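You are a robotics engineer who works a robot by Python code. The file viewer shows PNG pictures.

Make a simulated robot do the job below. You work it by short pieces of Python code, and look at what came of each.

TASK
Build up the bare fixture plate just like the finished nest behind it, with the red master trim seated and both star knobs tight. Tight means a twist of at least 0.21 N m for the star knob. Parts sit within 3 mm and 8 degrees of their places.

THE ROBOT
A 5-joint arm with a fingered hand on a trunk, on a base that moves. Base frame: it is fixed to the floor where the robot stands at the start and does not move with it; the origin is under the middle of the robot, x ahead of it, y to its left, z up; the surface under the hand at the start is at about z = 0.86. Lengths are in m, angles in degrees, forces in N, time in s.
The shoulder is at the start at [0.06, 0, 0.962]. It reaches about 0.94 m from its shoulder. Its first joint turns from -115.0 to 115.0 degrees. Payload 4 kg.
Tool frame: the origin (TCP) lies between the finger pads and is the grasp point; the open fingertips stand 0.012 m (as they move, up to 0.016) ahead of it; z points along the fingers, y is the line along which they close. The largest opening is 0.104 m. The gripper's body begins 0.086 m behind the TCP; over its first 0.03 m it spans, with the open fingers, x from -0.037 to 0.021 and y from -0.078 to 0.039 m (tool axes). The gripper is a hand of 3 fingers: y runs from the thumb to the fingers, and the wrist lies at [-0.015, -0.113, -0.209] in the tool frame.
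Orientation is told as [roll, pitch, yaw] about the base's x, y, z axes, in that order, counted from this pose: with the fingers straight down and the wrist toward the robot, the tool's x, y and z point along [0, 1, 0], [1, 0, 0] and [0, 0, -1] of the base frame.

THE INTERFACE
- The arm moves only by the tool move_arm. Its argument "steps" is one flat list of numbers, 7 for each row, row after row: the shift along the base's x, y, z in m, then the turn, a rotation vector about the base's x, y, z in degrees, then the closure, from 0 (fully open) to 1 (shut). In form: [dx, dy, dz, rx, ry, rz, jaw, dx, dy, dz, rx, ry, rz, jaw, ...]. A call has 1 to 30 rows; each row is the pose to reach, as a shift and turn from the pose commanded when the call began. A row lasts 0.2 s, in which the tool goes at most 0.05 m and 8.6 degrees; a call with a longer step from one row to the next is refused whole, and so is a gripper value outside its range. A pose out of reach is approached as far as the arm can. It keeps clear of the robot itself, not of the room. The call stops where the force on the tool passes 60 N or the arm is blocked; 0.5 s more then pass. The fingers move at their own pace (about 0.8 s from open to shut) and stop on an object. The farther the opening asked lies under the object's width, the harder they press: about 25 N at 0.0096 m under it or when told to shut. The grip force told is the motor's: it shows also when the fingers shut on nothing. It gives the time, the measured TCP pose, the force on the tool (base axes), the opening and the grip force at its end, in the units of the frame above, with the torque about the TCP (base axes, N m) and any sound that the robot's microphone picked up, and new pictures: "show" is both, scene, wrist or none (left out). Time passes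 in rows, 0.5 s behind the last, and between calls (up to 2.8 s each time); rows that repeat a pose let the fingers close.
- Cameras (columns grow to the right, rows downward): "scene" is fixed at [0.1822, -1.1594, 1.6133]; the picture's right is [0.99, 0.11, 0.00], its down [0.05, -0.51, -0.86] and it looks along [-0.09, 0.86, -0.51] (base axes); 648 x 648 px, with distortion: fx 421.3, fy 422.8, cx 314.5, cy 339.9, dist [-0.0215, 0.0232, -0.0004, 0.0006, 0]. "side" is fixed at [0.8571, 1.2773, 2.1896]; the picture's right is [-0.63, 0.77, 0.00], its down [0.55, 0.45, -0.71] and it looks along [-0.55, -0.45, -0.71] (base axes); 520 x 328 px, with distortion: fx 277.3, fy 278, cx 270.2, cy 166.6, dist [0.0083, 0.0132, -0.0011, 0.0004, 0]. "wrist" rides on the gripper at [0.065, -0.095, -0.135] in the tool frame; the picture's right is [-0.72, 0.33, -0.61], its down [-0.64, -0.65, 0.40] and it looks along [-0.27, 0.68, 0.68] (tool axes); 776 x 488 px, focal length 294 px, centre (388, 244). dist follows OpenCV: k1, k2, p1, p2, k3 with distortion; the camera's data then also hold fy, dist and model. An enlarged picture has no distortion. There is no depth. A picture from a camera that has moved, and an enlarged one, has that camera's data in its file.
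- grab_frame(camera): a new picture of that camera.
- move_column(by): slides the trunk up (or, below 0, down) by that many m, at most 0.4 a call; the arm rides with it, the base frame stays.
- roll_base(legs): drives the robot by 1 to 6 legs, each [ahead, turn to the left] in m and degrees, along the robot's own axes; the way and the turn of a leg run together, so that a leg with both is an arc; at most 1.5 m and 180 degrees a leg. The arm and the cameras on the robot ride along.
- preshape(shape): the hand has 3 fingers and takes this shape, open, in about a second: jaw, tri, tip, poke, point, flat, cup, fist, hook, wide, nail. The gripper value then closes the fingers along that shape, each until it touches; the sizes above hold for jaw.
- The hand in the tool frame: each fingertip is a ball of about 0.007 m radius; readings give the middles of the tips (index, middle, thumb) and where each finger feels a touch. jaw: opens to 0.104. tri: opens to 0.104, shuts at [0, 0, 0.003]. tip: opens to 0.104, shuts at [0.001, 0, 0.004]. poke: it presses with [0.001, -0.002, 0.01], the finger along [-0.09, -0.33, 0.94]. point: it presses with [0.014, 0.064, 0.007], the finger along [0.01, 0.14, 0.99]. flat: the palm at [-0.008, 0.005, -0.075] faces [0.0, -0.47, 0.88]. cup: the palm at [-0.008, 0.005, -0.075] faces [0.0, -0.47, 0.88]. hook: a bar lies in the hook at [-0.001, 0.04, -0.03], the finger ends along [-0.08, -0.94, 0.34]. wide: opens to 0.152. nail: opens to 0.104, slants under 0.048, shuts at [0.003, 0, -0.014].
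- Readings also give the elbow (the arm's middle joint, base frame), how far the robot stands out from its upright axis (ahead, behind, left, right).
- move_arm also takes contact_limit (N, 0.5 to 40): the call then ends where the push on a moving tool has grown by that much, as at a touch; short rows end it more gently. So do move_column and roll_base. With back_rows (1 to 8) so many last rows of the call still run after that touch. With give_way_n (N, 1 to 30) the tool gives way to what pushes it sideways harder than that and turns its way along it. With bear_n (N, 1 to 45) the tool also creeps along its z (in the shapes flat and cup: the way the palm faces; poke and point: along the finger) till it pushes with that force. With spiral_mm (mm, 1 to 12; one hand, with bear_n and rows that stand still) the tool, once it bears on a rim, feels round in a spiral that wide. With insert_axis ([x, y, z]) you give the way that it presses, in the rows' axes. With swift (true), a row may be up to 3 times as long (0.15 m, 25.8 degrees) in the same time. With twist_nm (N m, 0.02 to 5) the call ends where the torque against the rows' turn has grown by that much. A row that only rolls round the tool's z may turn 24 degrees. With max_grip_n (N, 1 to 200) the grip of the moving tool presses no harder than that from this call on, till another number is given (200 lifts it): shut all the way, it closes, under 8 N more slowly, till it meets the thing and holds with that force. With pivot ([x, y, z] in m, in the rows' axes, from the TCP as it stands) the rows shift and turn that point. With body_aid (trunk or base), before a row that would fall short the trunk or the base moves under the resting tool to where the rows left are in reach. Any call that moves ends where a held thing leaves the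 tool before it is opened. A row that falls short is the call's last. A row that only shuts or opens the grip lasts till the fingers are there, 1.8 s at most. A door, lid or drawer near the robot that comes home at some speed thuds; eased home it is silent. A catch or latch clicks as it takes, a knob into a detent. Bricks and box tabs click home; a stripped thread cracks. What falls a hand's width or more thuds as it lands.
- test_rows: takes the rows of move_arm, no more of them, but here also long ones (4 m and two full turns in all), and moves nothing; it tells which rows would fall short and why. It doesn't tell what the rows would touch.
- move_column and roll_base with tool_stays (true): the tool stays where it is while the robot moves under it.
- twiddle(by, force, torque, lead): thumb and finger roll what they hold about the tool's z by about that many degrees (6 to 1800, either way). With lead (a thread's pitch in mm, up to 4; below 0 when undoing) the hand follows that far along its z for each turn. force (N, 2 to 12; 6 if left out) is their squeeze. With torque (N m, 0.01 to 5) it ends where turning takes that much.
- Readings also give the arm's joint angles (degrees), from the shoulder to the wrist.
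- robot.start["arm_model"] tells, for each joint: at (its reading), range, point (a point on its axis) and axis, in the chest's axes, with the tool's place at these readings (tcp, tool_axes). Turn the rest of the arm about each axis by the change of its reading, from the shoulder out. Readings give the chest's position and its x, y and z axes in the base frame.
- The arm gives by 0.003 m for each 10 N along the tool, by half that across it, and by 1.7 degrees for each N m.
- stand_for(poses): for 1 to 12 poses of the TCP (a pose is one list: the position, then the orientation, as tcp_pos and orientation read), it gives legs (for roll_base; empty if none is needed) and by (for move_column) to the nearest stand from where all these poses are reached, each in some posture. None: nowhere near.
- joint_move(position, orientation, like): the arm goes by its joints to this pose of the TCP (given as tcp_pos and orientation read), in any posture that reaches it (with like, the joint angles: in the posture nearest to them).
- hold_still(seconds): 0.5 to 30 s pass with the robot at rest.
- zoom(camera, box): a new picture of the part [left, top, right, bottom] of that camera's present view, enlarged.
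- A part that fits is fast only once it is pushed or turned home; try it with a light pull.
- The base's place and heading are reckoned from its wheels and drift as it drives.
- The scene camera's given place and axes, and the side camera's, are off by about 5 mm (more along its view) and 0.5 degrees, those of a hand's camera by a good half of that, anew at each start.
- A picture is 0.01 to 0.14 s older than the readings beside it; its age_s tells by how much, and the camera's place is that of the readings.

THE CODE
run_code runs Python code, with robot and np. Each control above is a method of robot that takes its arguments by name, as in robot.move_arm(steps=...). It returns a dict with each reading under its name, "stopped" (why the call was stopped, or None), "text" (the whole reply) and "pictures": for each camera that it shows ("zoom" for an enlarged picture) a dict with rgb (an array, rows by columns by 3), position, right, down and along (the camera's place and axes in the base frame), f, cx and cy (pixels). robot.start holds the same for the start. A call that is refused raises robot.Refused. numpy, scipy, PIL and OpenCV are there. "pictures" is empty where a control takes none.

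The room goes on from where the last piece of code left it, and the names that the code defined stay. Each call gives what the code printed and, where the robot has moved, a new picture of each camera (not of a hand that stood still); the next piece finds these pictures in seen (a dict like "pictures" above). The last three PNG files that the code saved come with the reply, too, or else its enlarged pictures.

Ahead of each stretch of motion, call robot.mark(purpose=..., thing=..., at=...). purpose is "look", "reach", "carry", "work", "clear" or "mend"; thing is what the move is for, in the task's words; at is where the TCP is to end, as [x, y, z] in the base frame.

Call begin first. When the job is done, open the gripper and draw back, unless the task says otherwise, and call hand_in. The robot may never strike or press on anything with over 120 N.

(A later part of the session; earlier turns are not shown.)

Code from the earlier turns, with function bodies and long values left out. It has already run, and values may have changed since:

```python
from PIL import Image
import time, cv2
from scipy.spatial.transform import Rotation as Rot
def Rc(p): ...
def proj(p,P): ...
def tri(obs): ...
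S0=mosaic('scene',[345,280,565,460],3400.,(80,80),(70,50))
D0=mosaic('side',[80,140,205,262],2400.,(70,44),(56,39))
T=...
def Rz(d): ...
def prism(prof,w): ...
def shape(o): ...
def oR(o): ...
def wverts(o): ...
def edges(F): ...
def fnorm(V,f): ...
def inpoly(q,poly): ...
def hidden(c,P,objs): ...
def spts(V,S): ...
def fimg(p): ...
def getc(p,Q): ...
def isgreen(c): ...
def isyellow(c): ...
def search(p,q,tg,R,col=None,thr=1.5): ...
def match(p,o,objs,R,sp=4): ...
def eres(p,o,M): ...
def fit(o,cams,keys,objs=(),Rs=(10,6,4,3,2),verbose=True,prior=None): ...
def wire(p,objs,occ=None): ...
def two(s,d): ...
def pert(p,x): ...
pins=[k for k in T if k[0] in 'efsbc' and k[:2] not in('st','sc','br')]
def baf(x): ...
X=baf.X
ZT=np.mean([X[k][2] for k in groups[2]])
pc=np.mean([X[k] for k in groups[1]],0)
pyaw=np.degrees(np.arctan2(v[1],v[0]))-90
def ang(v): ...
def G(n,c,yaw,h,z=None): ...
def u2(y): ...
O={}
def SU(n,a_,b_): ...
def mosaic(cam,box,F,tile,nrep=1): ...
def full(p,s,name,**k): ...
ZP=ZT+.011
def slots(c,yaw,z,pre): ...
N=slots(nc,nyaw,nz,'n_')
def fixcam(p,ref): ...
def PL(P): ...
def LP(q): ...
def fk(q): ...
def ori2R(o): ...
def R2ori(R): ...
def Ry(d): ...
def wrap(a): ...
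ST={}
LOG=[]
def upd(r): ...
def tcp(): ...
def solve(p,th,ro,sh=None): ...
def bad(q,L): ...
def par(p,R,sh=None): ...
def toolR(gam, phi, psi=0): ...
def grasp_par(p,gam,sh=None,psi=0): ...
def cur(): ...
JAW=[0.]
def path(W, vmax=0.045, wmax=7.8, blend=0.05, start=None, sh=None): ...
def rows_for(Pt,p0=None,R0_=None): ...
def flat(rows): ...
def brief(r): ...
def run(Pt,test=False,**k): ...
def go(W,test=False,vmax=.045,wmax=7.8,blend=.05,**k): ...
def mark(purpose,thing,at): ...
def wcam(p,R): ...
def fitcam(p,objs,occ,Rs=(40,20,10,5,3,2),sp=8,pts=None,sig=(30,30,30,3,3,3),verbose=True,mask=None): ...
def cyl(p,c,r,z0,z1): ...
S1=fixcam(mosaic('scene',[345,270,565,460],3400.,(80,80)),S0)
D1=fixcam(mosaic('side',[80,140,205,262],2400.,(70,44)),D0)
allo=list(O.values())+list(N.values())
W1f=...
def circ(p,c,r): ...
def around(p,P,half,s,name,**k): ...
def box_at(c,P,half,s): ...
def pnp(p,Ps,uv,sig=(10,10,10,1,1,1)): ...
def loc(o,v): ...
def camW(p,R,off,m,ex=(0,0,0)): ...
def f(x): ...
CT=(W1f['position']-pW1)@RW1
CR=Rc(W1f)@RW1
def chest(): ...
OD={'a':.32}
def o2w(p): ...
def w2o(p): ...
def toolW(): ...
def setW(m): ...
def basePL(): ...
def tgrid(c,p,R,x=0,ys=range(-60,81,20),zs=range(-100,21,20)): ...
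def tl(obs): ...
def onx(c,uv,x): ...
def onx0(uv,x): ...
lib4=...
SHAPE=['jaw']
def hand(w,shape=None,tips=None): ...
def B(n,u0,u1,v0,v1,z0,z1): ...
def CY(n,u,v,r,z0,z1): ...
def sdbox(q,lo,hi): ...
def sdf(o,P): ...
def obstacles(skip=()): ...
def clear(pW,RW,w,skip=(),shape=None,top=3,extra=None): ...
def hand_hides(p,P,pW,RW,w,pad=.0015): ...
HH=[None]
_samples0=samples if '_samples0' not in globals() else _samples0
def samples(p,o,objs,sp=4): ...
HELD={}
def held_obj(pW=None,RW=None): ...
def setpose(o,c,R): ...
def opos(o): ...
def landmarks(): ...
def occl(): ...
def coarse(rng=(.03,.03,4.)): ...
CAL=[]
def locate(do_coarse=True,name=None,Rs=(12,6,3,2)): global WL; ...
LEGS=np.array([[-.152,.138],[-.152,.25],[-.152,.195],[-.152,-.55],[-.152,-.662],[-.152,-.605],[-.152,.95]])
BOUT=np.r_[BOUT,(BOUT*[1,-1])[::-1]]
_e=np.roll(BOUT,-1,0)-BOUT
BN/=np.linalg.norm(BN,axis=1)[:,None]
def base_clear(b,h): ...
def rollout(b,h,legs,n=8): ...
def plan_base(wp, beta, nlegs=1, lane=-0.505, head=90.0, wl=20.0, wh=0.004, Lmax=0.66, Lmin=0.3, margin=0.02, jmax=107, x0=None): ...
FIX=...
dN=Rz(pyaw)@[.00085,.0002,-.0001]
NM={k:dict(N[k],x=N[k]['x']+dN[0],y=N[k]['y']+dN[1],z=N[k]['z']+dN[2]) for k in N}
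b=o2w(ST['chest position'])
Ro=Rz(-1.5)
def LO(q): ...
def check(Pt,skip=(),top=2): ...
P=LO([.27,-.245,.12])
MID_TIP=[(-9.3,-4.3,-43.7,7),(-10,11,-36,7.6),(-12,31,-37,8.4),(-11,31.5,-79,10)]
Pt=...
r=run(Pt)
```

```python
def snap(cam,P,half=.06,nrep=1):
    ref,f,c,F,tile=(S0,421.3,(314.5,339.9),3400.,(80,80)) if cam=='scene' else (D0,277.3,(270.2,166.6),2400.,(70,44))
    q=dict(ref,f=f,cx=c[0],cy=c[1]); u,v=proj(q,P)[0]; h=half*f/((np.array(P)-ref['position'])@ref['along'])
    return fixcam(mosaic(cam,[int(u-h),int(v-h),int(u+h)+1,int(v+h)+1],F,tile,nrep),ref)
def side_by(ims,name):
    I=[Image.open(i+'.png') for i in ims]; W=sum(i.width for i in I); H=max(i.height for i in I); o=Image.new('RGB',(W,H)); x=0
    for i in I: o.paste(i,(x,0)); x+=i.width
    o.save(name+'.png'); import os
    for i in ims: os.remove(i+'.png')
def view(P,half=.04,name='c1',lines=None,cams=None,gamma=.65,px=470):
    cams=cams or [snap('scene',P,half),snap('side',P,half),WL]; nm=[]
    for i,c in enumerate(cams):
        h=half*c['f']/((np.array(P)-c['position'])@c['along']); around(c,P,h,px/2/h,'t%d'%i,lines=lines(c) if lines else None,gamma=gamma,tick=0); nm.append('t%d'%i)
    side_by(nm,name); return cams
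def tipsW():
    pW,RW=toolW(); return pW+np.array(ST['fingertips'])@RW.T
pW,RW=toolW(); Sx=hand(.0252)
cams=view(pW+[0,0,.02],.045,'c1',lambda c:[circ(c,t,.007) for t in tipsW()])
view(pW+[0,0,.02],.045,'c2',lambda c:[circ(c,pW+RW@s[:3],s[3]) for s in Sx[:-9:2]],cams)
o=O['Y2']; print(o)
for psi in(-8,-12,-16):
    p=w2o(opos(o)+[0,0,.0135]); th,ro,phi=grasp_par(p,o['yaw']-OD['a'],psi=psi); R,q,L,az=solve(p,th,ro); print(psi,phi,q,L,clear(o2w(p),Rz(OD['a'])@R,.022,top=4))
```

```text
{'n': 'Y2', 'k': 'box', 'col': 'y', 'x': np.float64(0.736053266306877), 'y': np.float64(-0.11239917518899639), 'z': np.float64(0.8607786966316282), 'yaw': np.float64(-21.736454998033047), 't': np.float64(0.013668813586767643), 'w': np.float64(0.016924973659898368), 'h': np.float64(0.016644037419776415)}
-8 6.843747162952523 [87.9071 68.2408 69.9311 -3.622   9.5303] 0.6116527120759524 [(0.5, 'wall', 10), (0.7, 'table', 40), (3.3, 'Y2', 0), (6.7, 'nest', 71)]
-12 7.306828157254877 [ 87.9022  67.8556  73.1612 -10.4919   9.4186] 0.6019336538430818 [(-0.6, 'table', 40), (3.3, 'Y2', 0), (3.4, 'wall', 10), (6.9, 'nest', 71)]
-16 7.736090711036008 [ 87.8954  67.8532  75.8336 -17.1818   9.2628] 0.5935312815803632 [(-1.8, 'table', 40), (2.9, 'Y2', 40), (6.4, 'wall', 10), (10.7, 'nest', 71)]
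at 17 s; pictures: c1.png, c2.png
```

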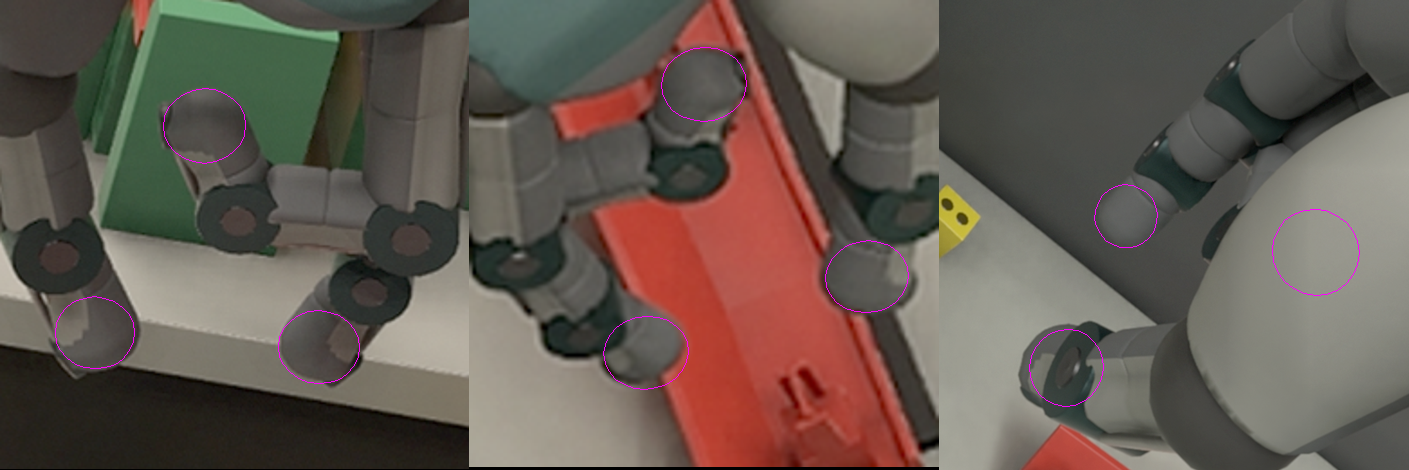

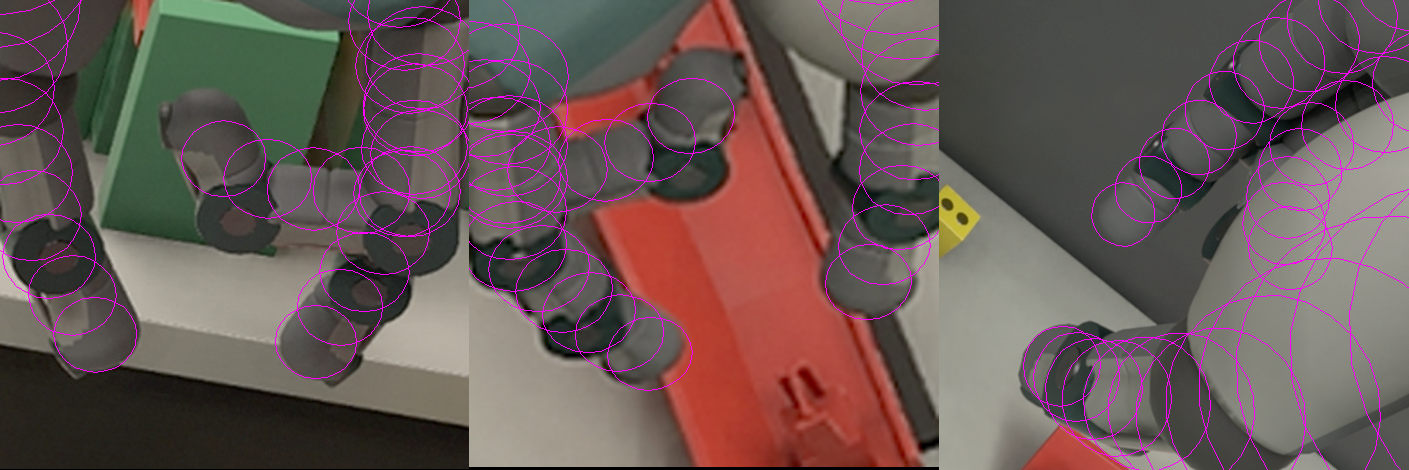

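```python
MID_TIP=[(-9.2,-4.1,-48.6,7),(-10,3,-33,7.8),(-12,32,-35,8.4),(-11,31.5,-79,10)]
MIDP={'tip':np.array([-.0003,-.0007,.0032]),'jaw':np.array([-.001,-.0008,.0034])}
def cl(gap): return float(np.clip(1-(gap-.0005)/.103,0,1))
def gpose(gW,gamW,psi=0,sh=None):
    # TCP parameters that put the middle of the pinch at gW
    p=w2o(gW)
    for _ in range(3):
        th,ro,phi=grasp_par(p,gamW-OD['a'],sh,psi); R=solve(p,th,ro,sh)[0]; p=w2o(gW)-R@MIDP[SHAPE[0]]
    return p,th,ro,phi
UP=np.array([0,0,1.])
def check(Pt,skip=(),top=2):
    res=[]
    for w in Pt:
        R,q,L,az=solve(w[:3],w[3],w[4]); pW,RW=o2w(w[:3]),Rz(OD['a'])@R; ex=None; sk=tuple(skip)
        if HELD:
            V,F=shape(HELD['o']); ex=pW+(HELD['p']+V@HELD['R'].T)@RW.T; sk+=(HELD['o']['n'],)
        res.append(clear(pW,RW,max(.103*(1-w[5])+.0005,HELD.get('w',0)),sk,top=1,extra=ex)[0][:2]+(bad(q,L),))
    print('clear:',' '.join('%s/%.0f%s'%(n,d,b or '') for d,n,b in res)); return min(r[0] for r in res),any(r[2] for r in res)
def slowend(Pt,d=.012,n=2):
    # ease the last stretch
    a=Pt[-1]; k=[i for i in range(len(Pt)) if np.linalg.norm(Pt[i,:3]-a[:3])>d]; k=k[-1] if k else 0; b=Pt[k]; L=np.linalg.norm(b[:3]-a[:3])
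    return np.r_[Pt[:k+1],[a+(b-a)*min(s/L,1) for s in([d*.9,d*.3,0] if L>d*1.5 else [L*.35,0])]]
o=O['Y2']; p,th,ro,phi=gpose(loc(o,[-.0005,0,.0112]),o['yaw'],-11); c=cl(.022)
eu=Rz(-OD['a'])@u2(pyaw)
Pt=slowend(path([[*(p+UP*.04-eu*.001),th,ro,c],[*p,th,ro,c]],vmax=.03,blend=.015)); m,b=check(Pt)
mark('reach','yellow sensor',p)
if m>0.5 and not b:
    r=run(Pt); locate(False); view(opos(o)+UP*.015,.035,'c1',lambda c:[circ(c,t,.007) for t in tipsW()]+wire(c,[o]))
    t=tipsW(); print('tips in part frame',((t-opos(o))@oR(o)*1e3).round(1))
```

```text
clear: riser/60 wall/52 wall/33 wall/14 wall/4 wall/3 Y2/3 table/1
t 19.4 tcp [0.7399, -0.0984, 0.8895] [7.2, -11.1, -21.4] F [-4.2, 0.4, 19.5] T [0.13, 0.28, -0.01] w 0.0221 g 0.1 j [87.9, 66.9, 0.0, 72.4, 0.0, -7.8, 9.5] stop None
    touch: [-, -, [-0.0004, -0.0141, 0.009]]
    joints allow a turn about the tool's z of: [0.0, 0.0]
cam shift [ -6.47 -22.38  -0.87   2.5    0.03   8.6 ] n 20 med 0.64 inl 0.77
tool corr [ 5.2 -2.3 -4.3] [2.5  0.03 8.6 ] dz -5.9 base [-0.3682 -0.4275] 97.23
tips in part frame [[ 23.6   2.7  22.1]
 [ -5.3 -17.5  68.2]
 [ -7.3  -1.2  19.7]]
at 19 s; pictures: scene, wrist, side, c1.png
```

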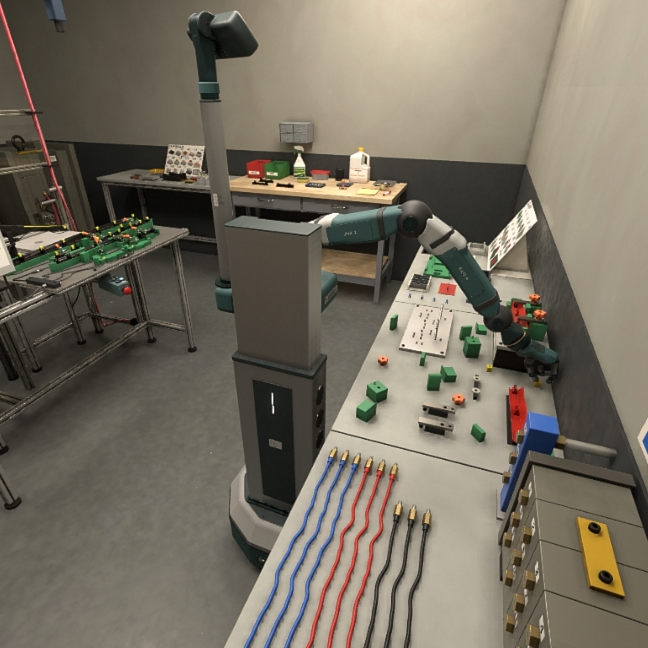

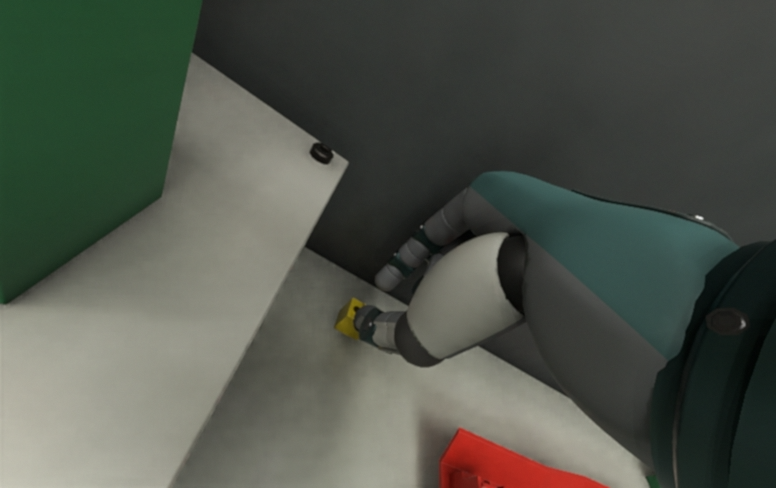

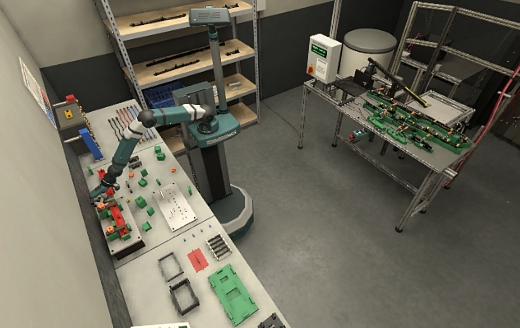

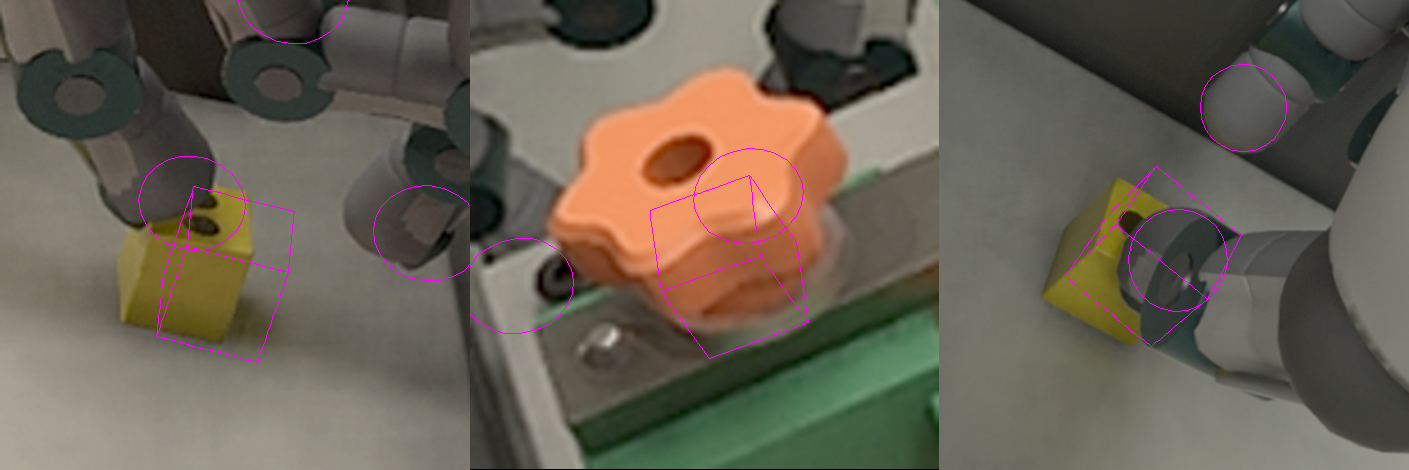

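```python
CAL.pop(); OD.update(CAL[-1][4]); print('cmd',p,'meas',ST['tcp_pos'],((np.array(ST['tcp_pos'])-p)@Rz(pyaw)*1e3).round(1),ST['fingertips'],ST['chest position'])
print(np.round((Pt[:,:3]-p)@Rz(pyaw)*1e3,1))
WL=setW(WL); pW,RW=toolW(); HH[0]=(pW,RW,.022); Sc=snap('scene',opos(o),.04)
o_old=dict(o); o['x']-=.005; o['y']+=.0015
fit(o,[Sc],['x','y','yaw'],[],Rs=(6,4,3,2)); print(((opos(o)-opos(o_old))@Rz(pyaw)*1e3).round(1))
view(opos(o)+UP*.015,.035,'c1',lambda c:[circ(c,t,.007) for t in tipsW()]+wire(c,[o]),cams=[Sc,WL],px=640)
print('tips in part frame',((tipsW()-opos(o))@oR(o)*1e3).round(1))
```

```text
cmd [ 0.7398 -0.0983  0.8769] meas [0.7399, -0.0984, 0.8895] [ 0.1 -0.1 12.6] [[-0.0001, 0.018, 0.0042], [-0.0092, -0.0041, -0.0486], [0.0011, -0.013, 0.0007]] [-0.0028, 0.0004, 1.2123]
[[-69.6  -7.5  94.9]
 [-50.1  -5.4  79.4]
 [-30.7  -3.3  63.8]
 [-11.2  -1.1  48.1]
 [ -0.7  -0.   26.3]
 [ -0.3  -0.   10.8]
 [ -0.1  -0.    3.6]
 [  0.    0.    0. ]]
Y2 x=731.4 y=-109.1 yaw=-16.1 | n [49] med 0.16
[-5.4  2.   0. ]
tips in part frame [[ 23.5  -3.4  26.5]
 [ -9.4 -15.9  72.5]
 [ -7.4   0.3  24.1]]
at 19 s; pictures: c1.png
```

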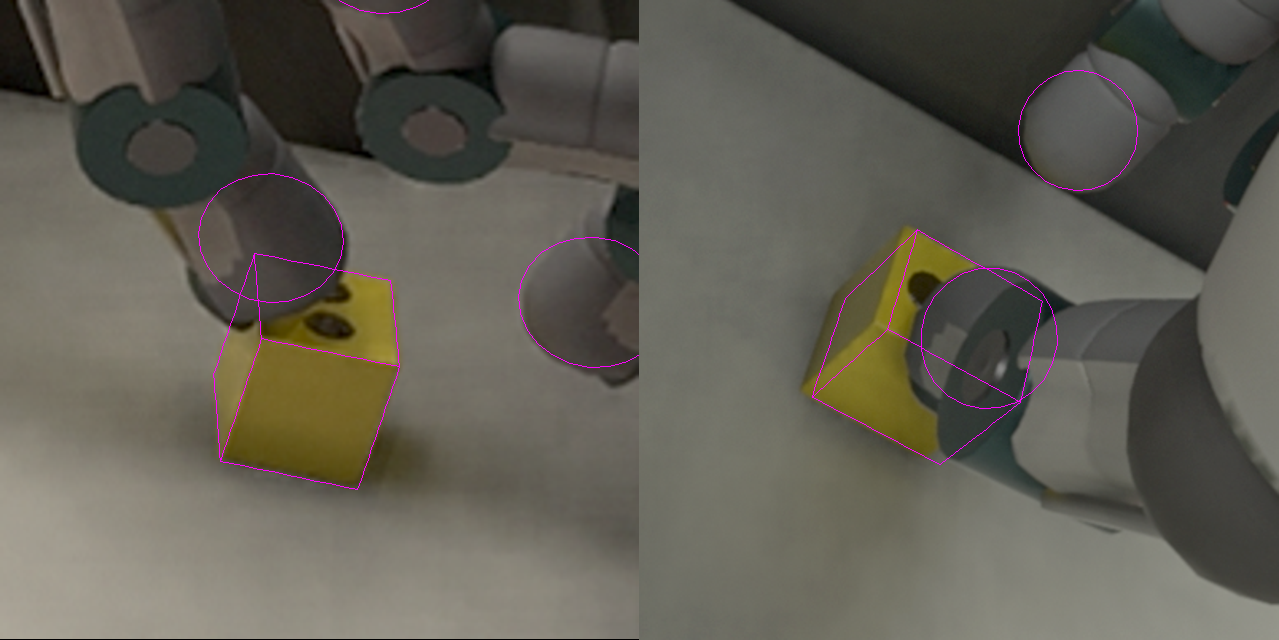

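```python
CMD={'p':p.copy(),'R':solve(p,th,ro)[0]}
def run(Pt,test=False,from_cmd=None,**k):
    n=int(np.ceil(len(Pt)/30))
    for ch in np.array_split(Pt,n):
        use=from_cmd if from_cmd is not None else bool(CMD)
        rows=rows_for(ch,CMD['p'],CMD['R']) if use and CMD else rows_for(ch)
        if test: print(len(Pt),robot.test_rows(steps=flat(rows))['text']); return
        r=upd(robot.move_arm(steps=flat(rows),**k)); JAW[0]=rows[-1][6]; brief(r); CMD.clear()
        if r['stopped'] or 'bear_n' in k or 'give_way_n' in k: break
        CMD.update(p=ch[-1][:3].copy(),R=solve(ch[-1][:3],ch[-1][3],ch[-1][4])[0])
        print('    err',((tcp()[0]-CMD['p'])@Rz(pyaw-OD['a'])*1e3).round(1),np.degrees(Rot.from_matrix(tcp()[1]@CMD['R'].T).as_rotvec()).round(1))
    return r
p2,th2,ro2,phi=gpose(loc(o,[-.001,0,.0112]),o['yaw'],-8); c2=cl(.027)
print(phi,clear(o2w(p2),Rz(OD['a'])@solve(p2,th2,ro2)[0],.027,top=4))
Pt=np.array([[*(p+UP*.012),th,ro,c],[*(p+UP*.021),th,ro,c],[*((p+p2)/2+UP*.023),(th+th2)/2,(ro+ro2)/2,c],[*(p2+UP*.022),th2,ro2,c2],[*(p2+UP*.022),th2,ro2,c2]]); check(Pt)
mark('mend','yellow sensor',p2+UP*.022)
r=run(Pt); print(r['fingertips'],r['chest position'])
WL=setW(mosaic('wrist',[250,200,480,400],1200.,(160,100))); pW,RW=toolW(); HH[0]=(pW,RW,.027); Sc=snap('scene',opos(o),.04)
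fit(o,[Sc],['x','y','yaw'],[],Rs=(6,4,3,2)); o2=dict(o); fit(o2,[WL],['x','y','yaw'],[],Rs=(10,6,4,3,2))
view(opos(o)+UP*.015,.035,'c1',lambda c:[circ(c,t,.007) for t in tipsW()]+wire(c,[o]),cams=[Sc,WL],px=640)
print('tips in part frame',((tipsW()-opos(o))@oR(o)*1e3).round(1))
```

```text
2.266333629512053 [(1.3, 'table', 41), (5.0, 'Y2', 0), (5.1, 'wall', 10), (5.8, 'nest', 72)]
clear: Y2/-1 wall/3 wall/5 wall/5 wall/5
t 20.8 tcp [0.7328, -0.0957, 0.8988] [2.0, -8.1, -15.7] F [0.5, -0.1, 0.6] T [0.01, -0.03, 0.01] w 0.0253 g 0.0 j [87.5, 64.4, 0.0, 73.0, 0.0, -2.5, 2.8] stop None
    joints allow a turn about the tool's z of: [0.0, 0.0]
    err [-1.7 -1.5 -0.1] [-0.3 -0.   0.1]
[[-0.0004, 0.0199, 0.0045], [-0.0085, -0.004, -0.0471], [0.0001, -0.0197, 0.0026]] [-0.0003, -0.0003, 1.2116]
Y2 x=733.5 y=-108.6 yaw=-16.7 | n [14] med 0.15
Y2 x=732.5 y=-111.7 yaw=-41.3 | n [11] med 0.24
tips in part frame [[ 16.   -2.5  34.7]
 [-14.7 -12.8  82.1]
 [-23.5  -2.6  31.1]]
at 21 s; pictures: scene, wrist, side, c1.png
```

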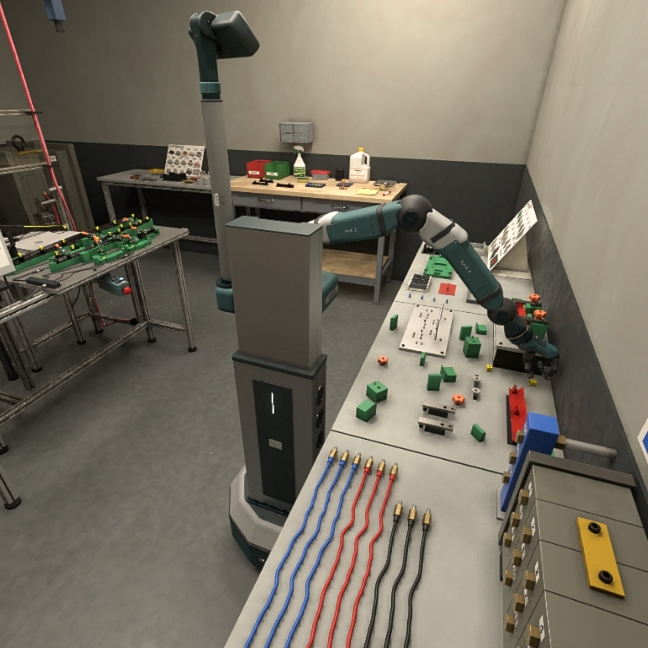

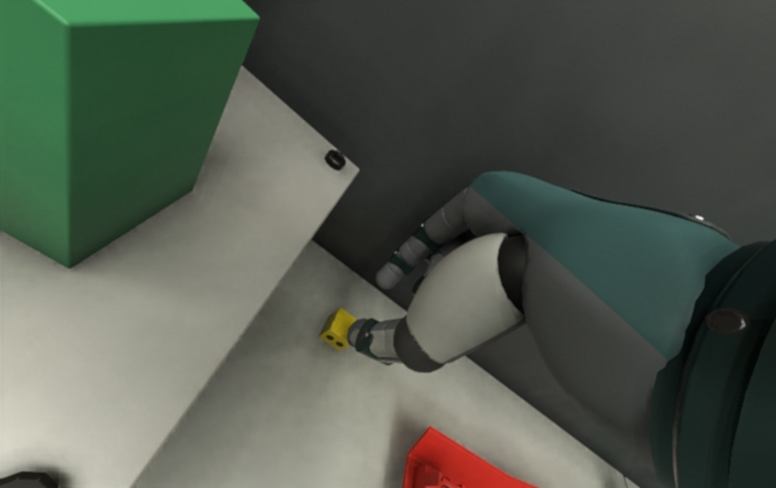

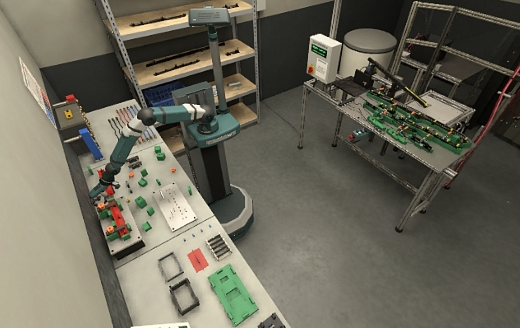

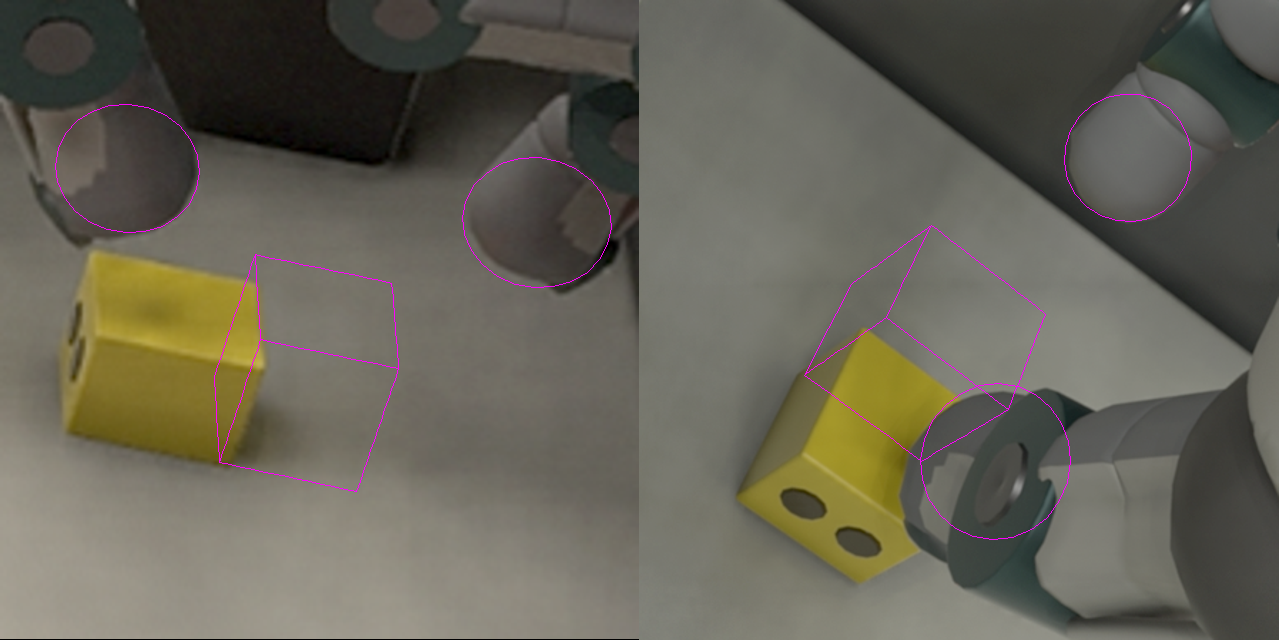

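```python
print([(l['time_s'],l['chest position']) for l in LOG])
Y=dict(n='Y2',k='box',col='y',t=.0166,w=.0169,h=.0137,z=ZT,yaw=-17.); q=opos(o_old)+u2(pyaw)*(-.0054-.0151)+u2(pyaw+90)*.002; Y.update(x=q[0],y=q[1])
fit(Y,[Sc],['x','y','yaw'],[],Rs=(6,4,3,2)); Y2=dict(Y); fit(Y2,[WL],['x','y','yaw'],[],Rs=(14,8,4,3,2)); print(PL(opos(Y)),((opos(Y2)-opos(Y))@Rz(pyaw)*1e3).round(1))
O['Y2']=Y
view(opos(Y)+UP*.015,.035,'c1',lambda c:[circ(c,t,.007) for t in tipsW()]+wire(c,[Y]),cams=[Sc,WL],px=640)
def thumb_pose(TW,th,ro,gap):
    t=np.array([0,-(gap/2+.0068),.0026]); p=w2o(TW)
    for _ in range(3): p=w2o(TW)-solve(p,th,ro)[0]@t
    return p
for th_,ro_ in((112,0),(112,-15),(112,-25),(118,-20),(108,-20)):
    out=[]
    for du,z in((-.03,.0115),(-.0238,.0115),(-.0163,.0185),(-.006,.023)):
        p_=thumb_pose(loc(Y,[.0083+du,0,z]),th_,ro_,.02); R,q,L,az=solve(p_,th_,ro_); out.append(clear(o2w(p_),Rz(OD['a'])@R,.02,top=3))
    print(th_,ro_,R2ori(R).round(1),'idx z',round(PL(o2w(p_+R@[0,.016,.004]))[2],4)); [print('   ',x) for x in out]
```

```text
[(0.0, [-0.0003, 0.0008, 0.9619]), (4.3, [0.0016, 0.0001, 1.2124]), (7.2, [0.0016, 0.0001, 1.2123]), (10.9, [0.0015, 0.0002, 1.2123]), (11.8, [0.0015, 0.0002, 1.2123]), (17.3, [0.0017, 0.0001, 1.2123]), (19.4, [-0.0028, 0.0004, 1.2123]), (20.8, [-0.0003, -0.0003, 1.2116])]
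Y2 x=719.2 y=-105.6 yaw=-18.8 | n [54] med 0.30
Y2 x=718.9 y=-103.4 yaw=-16.3 | n [137] med 0.12
[ 0.3303 -0.2232  0.    ] [-0.8  2.   0. ]
112 0 [  0.  -31.  -13.1] idx z 0.0387
    [(3.4, 'table', 41), (6.6, 'Y2', 41), (23.0, 'CH', 72)]
    [(0.4, 'Y2', 41), (3.4, 'table', 41), (21.1, 'riser', 72)]
    [(-3.3, 'Y2', 41), (10.4, 'table', 41), (16.5, 'riser', 72)]
    [(1.2, 'Y2', 41), (10.4, 'riser', 72), (14.9, 'table', 41)]
112 -15 [-16.  -29.3   1.7] idx z 0.0379
    [(3.5, 'table', 41), (5.8, 'Y2', 0), (8.9, 'CH', 72)]
    [(0.3, 'Y2', 41), (3.5, 'table', 41), (10.4, 'CH', 72)]
    [(-3.2, 'Y2', 41), (10.5, 'table', 41), (17.0, 'CH', 72)]
    [(1.3, 'Y2', 41), (10.2, 'riser', 72), (15.0, 'table', 41)]
112 -25 [-26.  -26.5  10.8] idx z 0.0365
    [(2.0, 'riser', 18), (3.4, 'CH', 72), (3.5, 'table', 41)]
    [(0.3, 'Y2', 41), (2.4, 'riser', 18), (3.5, 'table', 41)]
    [(-3.2, 'Y2', 41), (5.8, 'riser', 16), (10.5, 'table', 41)]
    [(1.3, 'Y2', 41), (8.4, 'riser', 15), (15.0, 'table', 41)]
118 -20 [-19.1 -22.3   5.5] idx z 0.0342
    [(3.1, 'Y2', 0), (3.5, 'table', 41), (8.1, 'riser', 17)]
    [(0.4, 'Y2', 41), (3.5, 'table', 41), (8.6, 'riser', 17)]
    [(-3.1, 'Y2', 41), (10.5, 'table', 41), (11.6, 'riser', 16)]
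    [(1.3, 'Y2', 41), (9.6, 'riser', 72), (15.0, 'table', 41)]
108 -20 [-22.5 -31.9   7.1] idx z 0.0392
    [(0.0, 'CH', 72), (3.5, 'table', 41), (6.5, 'Y2', 41)]
    [(0.3, 'Y2', 41), (2.0, 'CH', 72), (3.5, 'table', 41)]
    [(-3.2, 'Y2', 41), (6.8, 'CH', 72), (10.5, 'table', 41)]
    [(1.3, 'Y2', 41), (11.9, 'CH', 72), (15.0, 'riser', 14)]
at 21 s; pictures: c1.png
```

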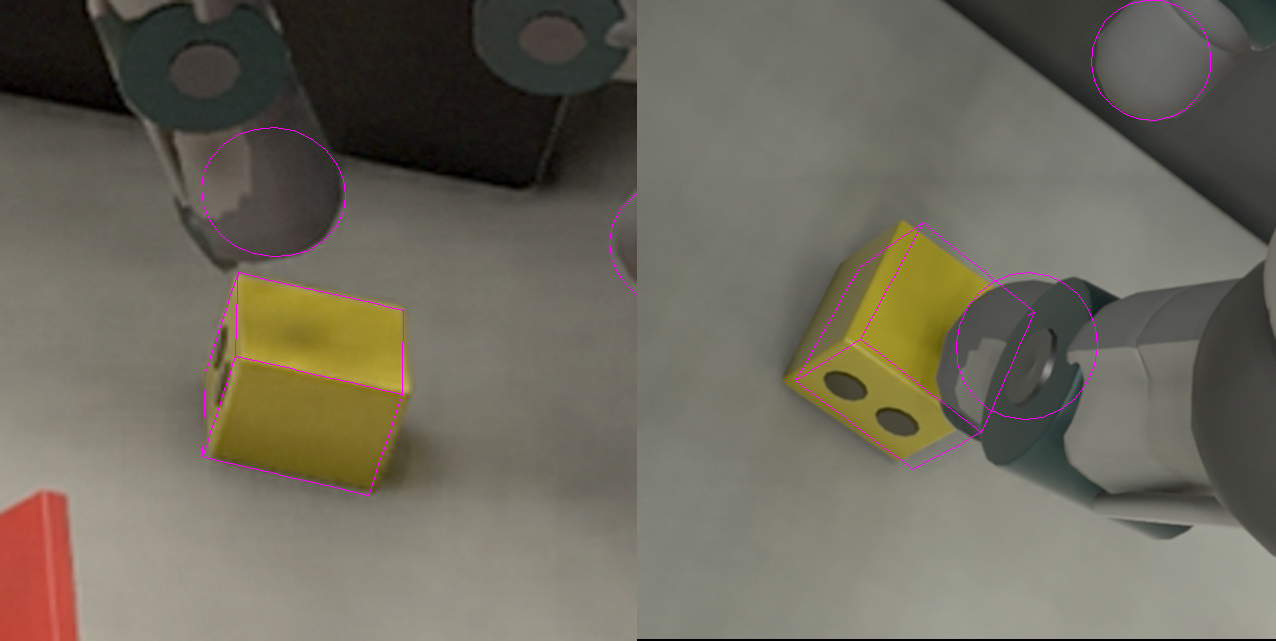

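```python
Y.update(x=Y2['x'],y=Y2['y'],yaw=-16.5)
TH,RO,GP=113,-3,.02; cg=cl(GP)
def tp(du,z,th=TH): return [*thumb_pose(loc(Y,[.0083+du,0,z]),th,RO,GP),th,RO,cg]
Pt=path([tp(-.031,.03,116),tp(-.031,.021)],vmax=.012,wmax=5,blend=.006); Pt=np.r_[Pt,[tp(-.031,.021),tp(-.0305,.017),tp(-.03,.0138),tp(-.0295,.0125)]]
m,b=check(Pt); mark('mend','yellow sensor',Pt[-1])
if m>2 and not b:
    r=run(Pt); print(r['fingertips'],r['chest position'])
    WL=setW(mosaic('wrist',[250,200,480,400],1200.,(160,100))); pW,RW=toolW(); HH[0]=(pW,RW,GP); Sc=snap('scene',opos(Y),.04)
    Y2=dict(Y); fit(Y2,[WL],['x','y','z','yaw'],[],Rs=(14,8,4,3,2),prior={'z':1}); print(((opos(Y2)-opos(Y))@Rz(pyaw)*1e3).round(1))
    view(opos(Y)+UP*.015,.035,'c1',lambda c:[circ(c,t,.007) for t in tipsW()]+wire(c,[Y]),cams=[Sc,WL],px=640)
    print('tips in part frame',((tipsW()-opos(Y))@oR(Y)*1e3).round(1))
```

```text
clear: Y2/9 Y2/10 Y2/11 Y2/12 Y2/14 Y2/10 Y2/9 Y2/9 Y2/7 table/6 table/4
t 23.4 tcp [0.7145, -0.0861, 0.8856] [-3.3, -29.8, -9.9] F [0.1, 0.2, 0.3] T [-0.02, -0.02, 0.02] w 0.0195 g 0.0 j [86.9, 66.0, 0.0, 88.8, 0.0, -41.7, -3.1] stop None
    joints allow a turn about the tool's z of: [0.0, 0.0]
    err [-1.1 -0.8  0.1] [-0.1  0.2 -0.1]
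[[-0.0001, 0.0178, 0.0039], [-0.0085, -0.004, -0.0471], [-0.0002, -0.0183, 0.0037]] [-0.0002, -0.0003, 1.2116]
Y2 x=721.0 y=-104.3 z=859.1 yaw=-16.1 | n [121] med 0.27
[ 2.3 -0.3 -1.6]
tips in part frame [[  8.2   2.4  28.7]
 [-35.4  -7.9  62.4]
 [-23.1  -1.2  10.9]]
at 23 s; pictures: scene, wrist, side, c1.png
```

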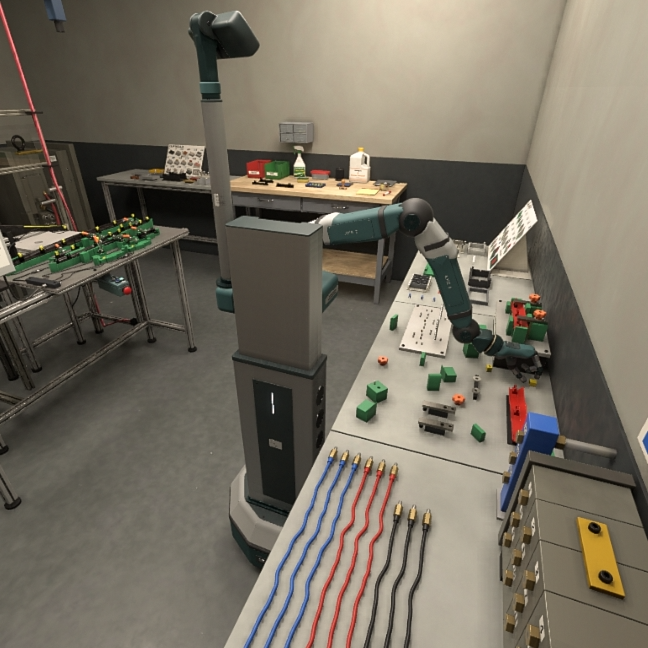

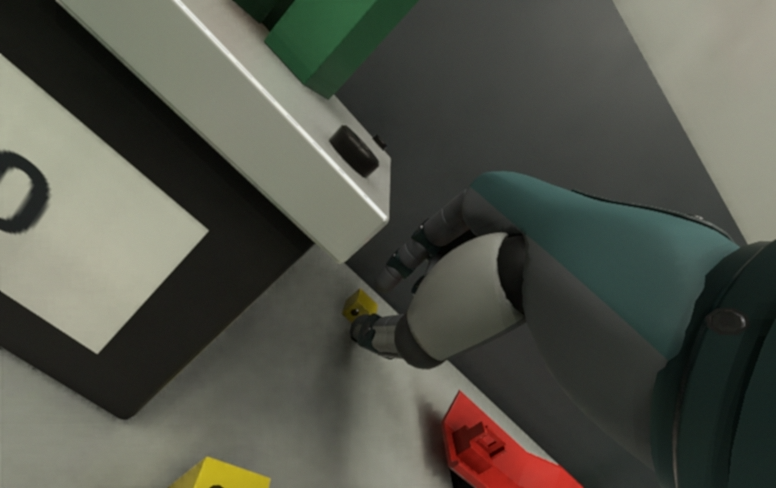

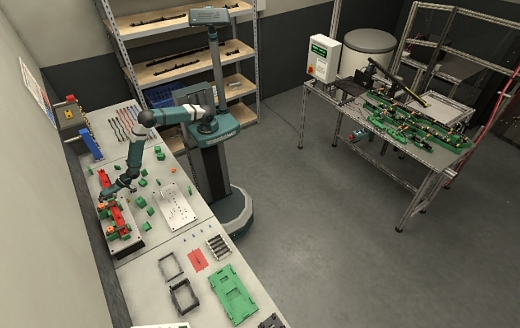

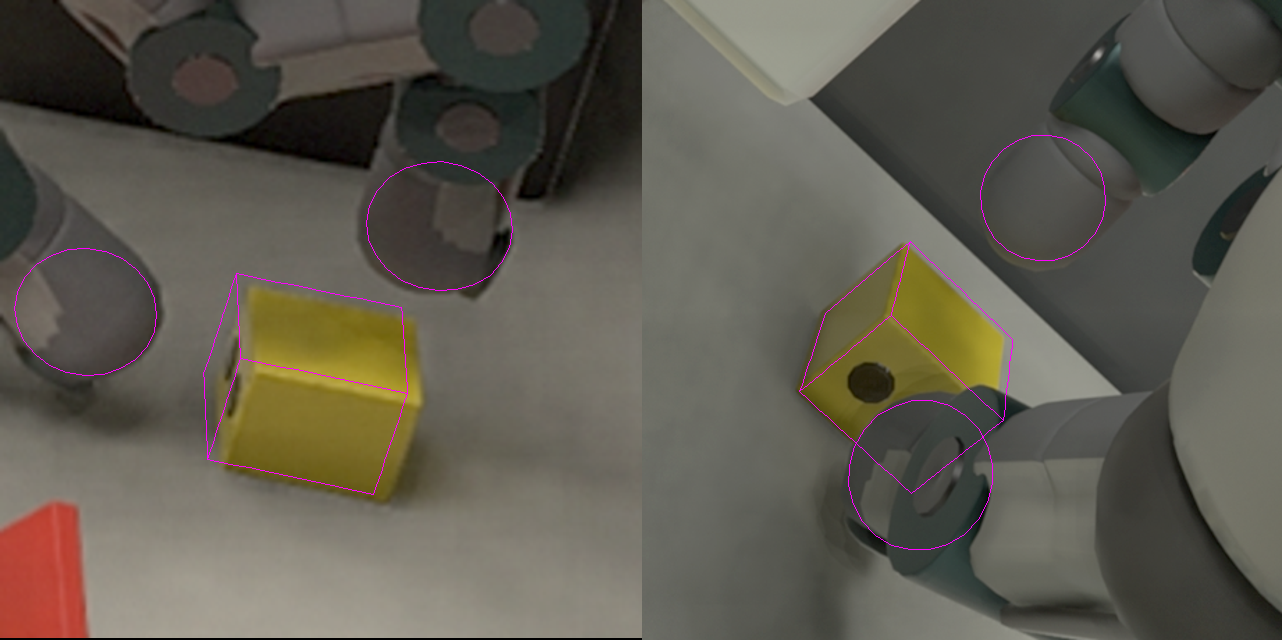

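```python
r=robot.grab_frame(camera='wrist'); print({k:v for k,v in r.items() if k!='pictures'})
r=robot.zoom(camera='wrist',box=[280,250,440,350]); print({k:v for k,v in r.items() if k!='pictures'}); z=r['pictures']['zoom']; print({k:v for k,v in z.items() if k!='rgb'})
WL=setW(z); Sc=snap('scene',opos(Y),.04)
Y2=dict(Y); fit(Y2,[WL],['x','y','yaw'],[],Rs=(14,8,4,3,2)); print(((opos(Y2)-opos(Y))@Rz(pyaw)*1e3).round(1))
Y3=dict(Y); fit(Y3,[Sc],['x','y','yaw'],[],Rs=(8,4,3,2)); print(((opos(Y3)-opos(Y))@Rz(pyaw)*1e3).round(1))
view(opos(Y)+UP*.015,.028,'c1',lambda c:[circ(c,t,.007) for t in tipsW()]+wire(c,[Y]),cams=[Sc,WL],px=640)
```

```text
{'stopped': None, 'text': 'taken', 'taken': ''}
{'stopped': None, 'text': '4.85 times; it has an f, cx and cy of its own', '4.85 times; it has an f, cx and cy of its own': ''}
{'position': array([0.5815, 0.0097, 0.9511]), 'right': array([-0.1583, -0.6653,  0.7296]), 'down': array([-0.4946, -0.5861, -0.6418]), 'along': array([ 0.8546, -0.4624, -0.2362]), 'f': 1425.1, 'cx': 523.8, 'cy': -27.6, 'age_s': 0.026}
Y2 x=718.0 y=-102.3 yaw=-16.4 | n [121] med 0.23
[-1.2  0.9  0. ]
Y2 x=719.6 y=-105.7 yaw=-16.3 | n [68] med 0.17
[ 1.2 -2.1  0. ]
at 23 s; pictures: c1.png
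```

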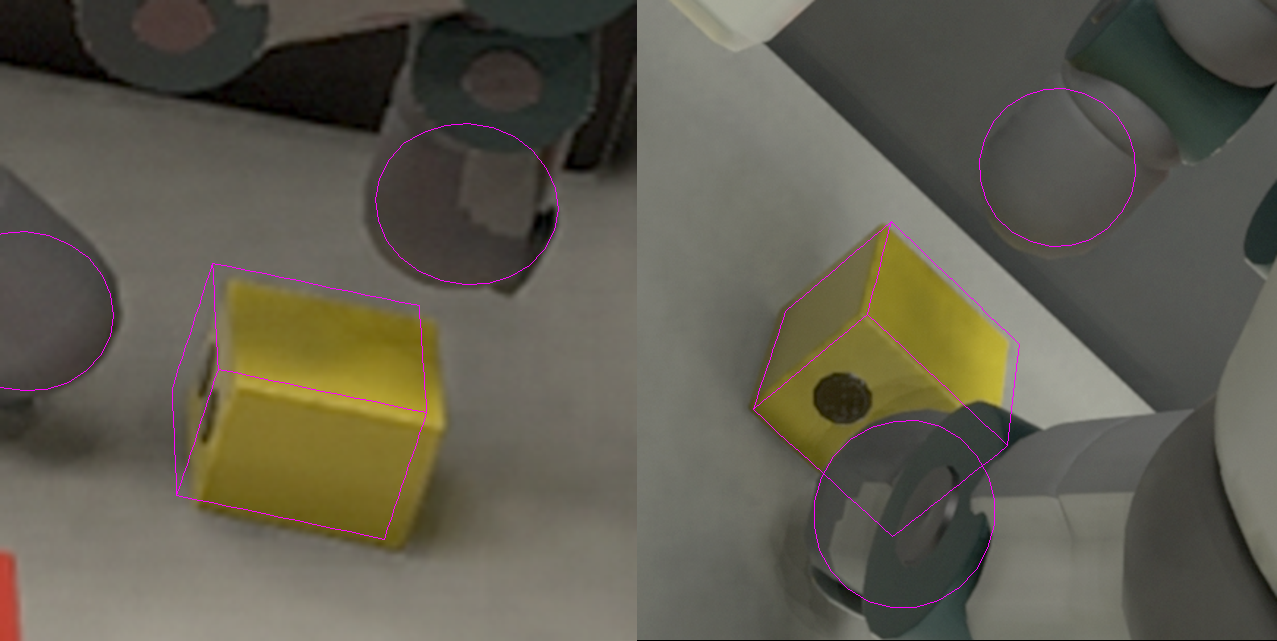

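```python
e=Rz(-OD['a'])@u2(Y['yaw']); p0=CMD['p'].copy()
arc=[(3.5,0),(7,-.2),(9.6,-.2),(12,2.2),(14.5,4.6),(17.2,6.5),(20,8.1),(22.9,9.3),(25.8,10.2),(27,10.6)]
Pt=np.array([[*(p0+e*a*1e-3+UP*z*1e-3),TH,RO,cg] for a,z in arc]); check(Pt,skip=('Y2',))
mark('mend','yellow sensor',Pt[-1]); r=run(Pt,contact_limit=6)
WL=setW(mosaic('wrist',[280,250,440,350],1400.,(160,100))); Sc=snap('scene',opos(Y),.05)
view(opos(Y)+UP*.015+e*.008,.035,'c1',lambda c:[circ(c,t,.007) for t in tipsW()],cams=[Sc,WL],px=640)
```

```text
clear: table/4 table/4 table/4 table/7 table/9 table/11 riser/12 riser/11 riser/9 riser/8
t 25.7 tcp [0.7399, -0.0939, 0.8952] [-3.3, -29.8, -10.0] F [0.1, 0.3, -0.3] T [0.01, 0.05, -0.02] w 0.0195 g 0.0 j [86.9, 66.9, 0.0, 83.1, 0.0, -36.8, -3.1] stop None
    joints allow a turn about the tool's z of: [0.0, 0.0]
    err [-1.6 -1.2 -0.9] [-0.1  0.2 -0.1]
at 26 s; pictures: scene, wrist, side, c1.png
```

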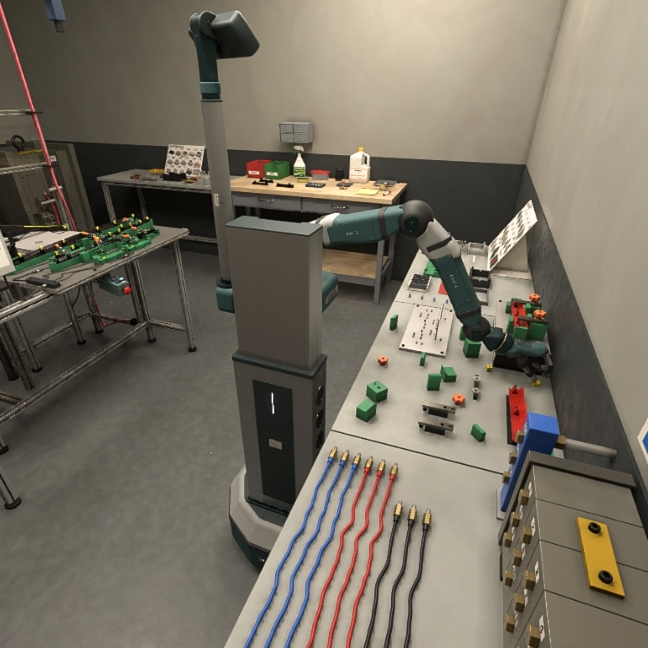

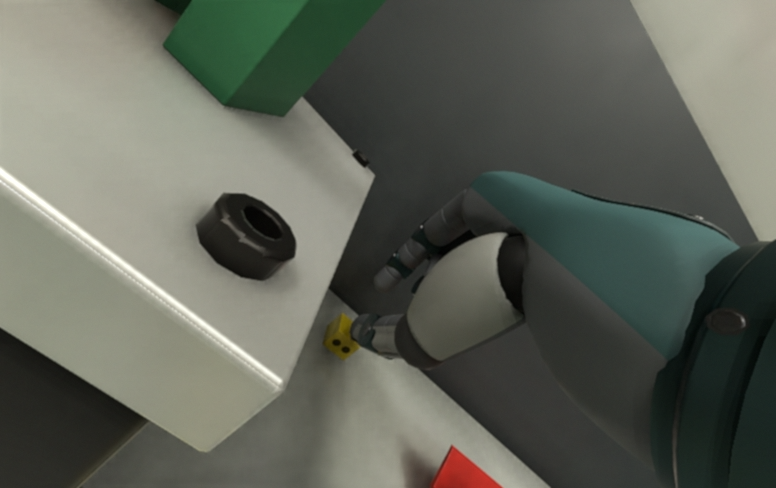

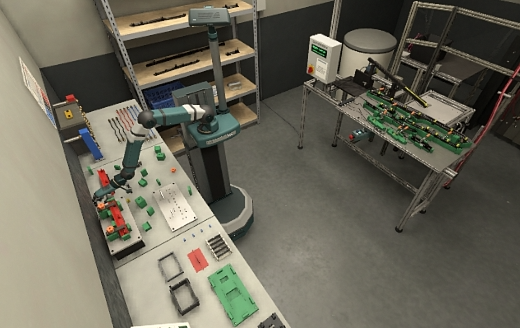

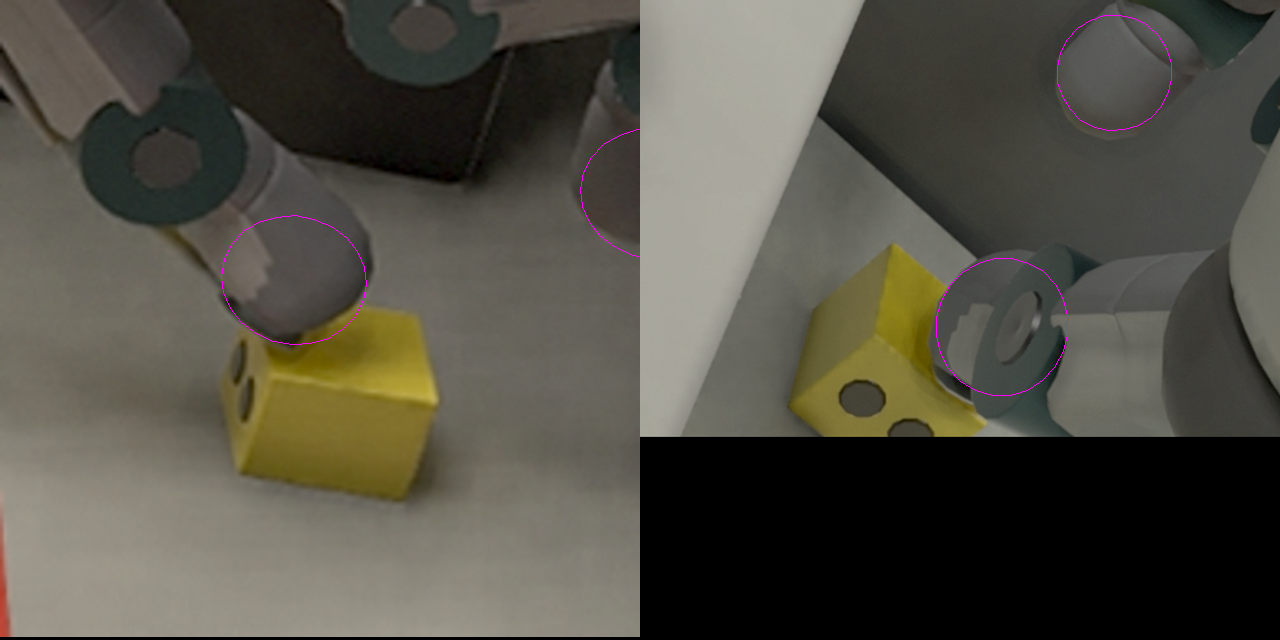

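```python
Y.update(x=Y['x']+.010*np.cos(np.radians(-16)),y=Y['y']+.010*np.sin(np.radians(-16))-.002,yaw=-6)
pW,RW=toolW(); HH[0]=(pW,RW,GP); WL=setW(mosaic('wrist',[270,280,430,380],1400.,(160,100)))
fit(Y,[Sc],['x','y','yaw'],[],Rs=(8,6,4,3,2)); Y2=dict(Y); fit(Y2,[WL],['x','y','yaw'],[],Rs=(30,14,8,4,3,2)); print(PL(opos(Y)),Y['yaw']-pyaw,((opos(Y2)-opos(Y))@Rz(pyaw)*1e3).round(1))
view(opos(Y)+UP*.01,.03,'c1',lambda c:wire(c,[Y]),cams=[Sc,WL],px=640)
for psi in(-4,-7,-10):
  for gap in(.026,.029):
    p2,th2,ro2,phi=gpose(loc(Y,[-.0005,0,.0105]),Y['yaw'],psi); R=solve(p2,th2,ro2)[0]; print(psi,gap,round(phi,1),clear(o2w(p2),Rz(OD['a'])@R,gap,top=4))
```

```text
Y2 x=728.3 y=-108.1 yaw=-11.6 | n [52] med 0.26
Y2 x=729.9 y=-108.1 yaw=-3.3 | n [45] med 0.27
[ 0.3398 -0.2232  0.    ] 3.1607745453208107 [1.5 0.4 0. ]
-4 0.026 -1.3 [(2.0, 'table', 41), (3.7, 'Y2', 0), (5.4, 'nest', 72), (5.6, 'wall', 10)]
-4 0.029 -1.3 [(1.9, 'table', 41), (4.8, 'wall', 10), (5.2, 'Y2', 0), (5.4, 'nest', 72)]
-7 0.026 -1.4 [(1.0, 'table', 41), (3.6, 'Y2', 0), (7.3, 'nest', 72), (7.8, 'wall', 10)]
-7 0.029 -1.4 [(0.8, 'table', 41), (5.1, 'Y2', 0), (6.9, 'wall', 10), (7.3, 'nest', 72)]
-10 0.026 -1.5 [(-0.1, 'table', 41), (3.5, 'Y2', 0), (10.0, 'wall', 10), (11.2, 'nest', 72)]
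-10 0.029 -1.5 [(-0.3, 'table', 41), (5.0, 'Y2', 0), (9.2, 'wall', 10), (11.2, 'nest', 72)]
at 26 s; pictures: c1.png
```

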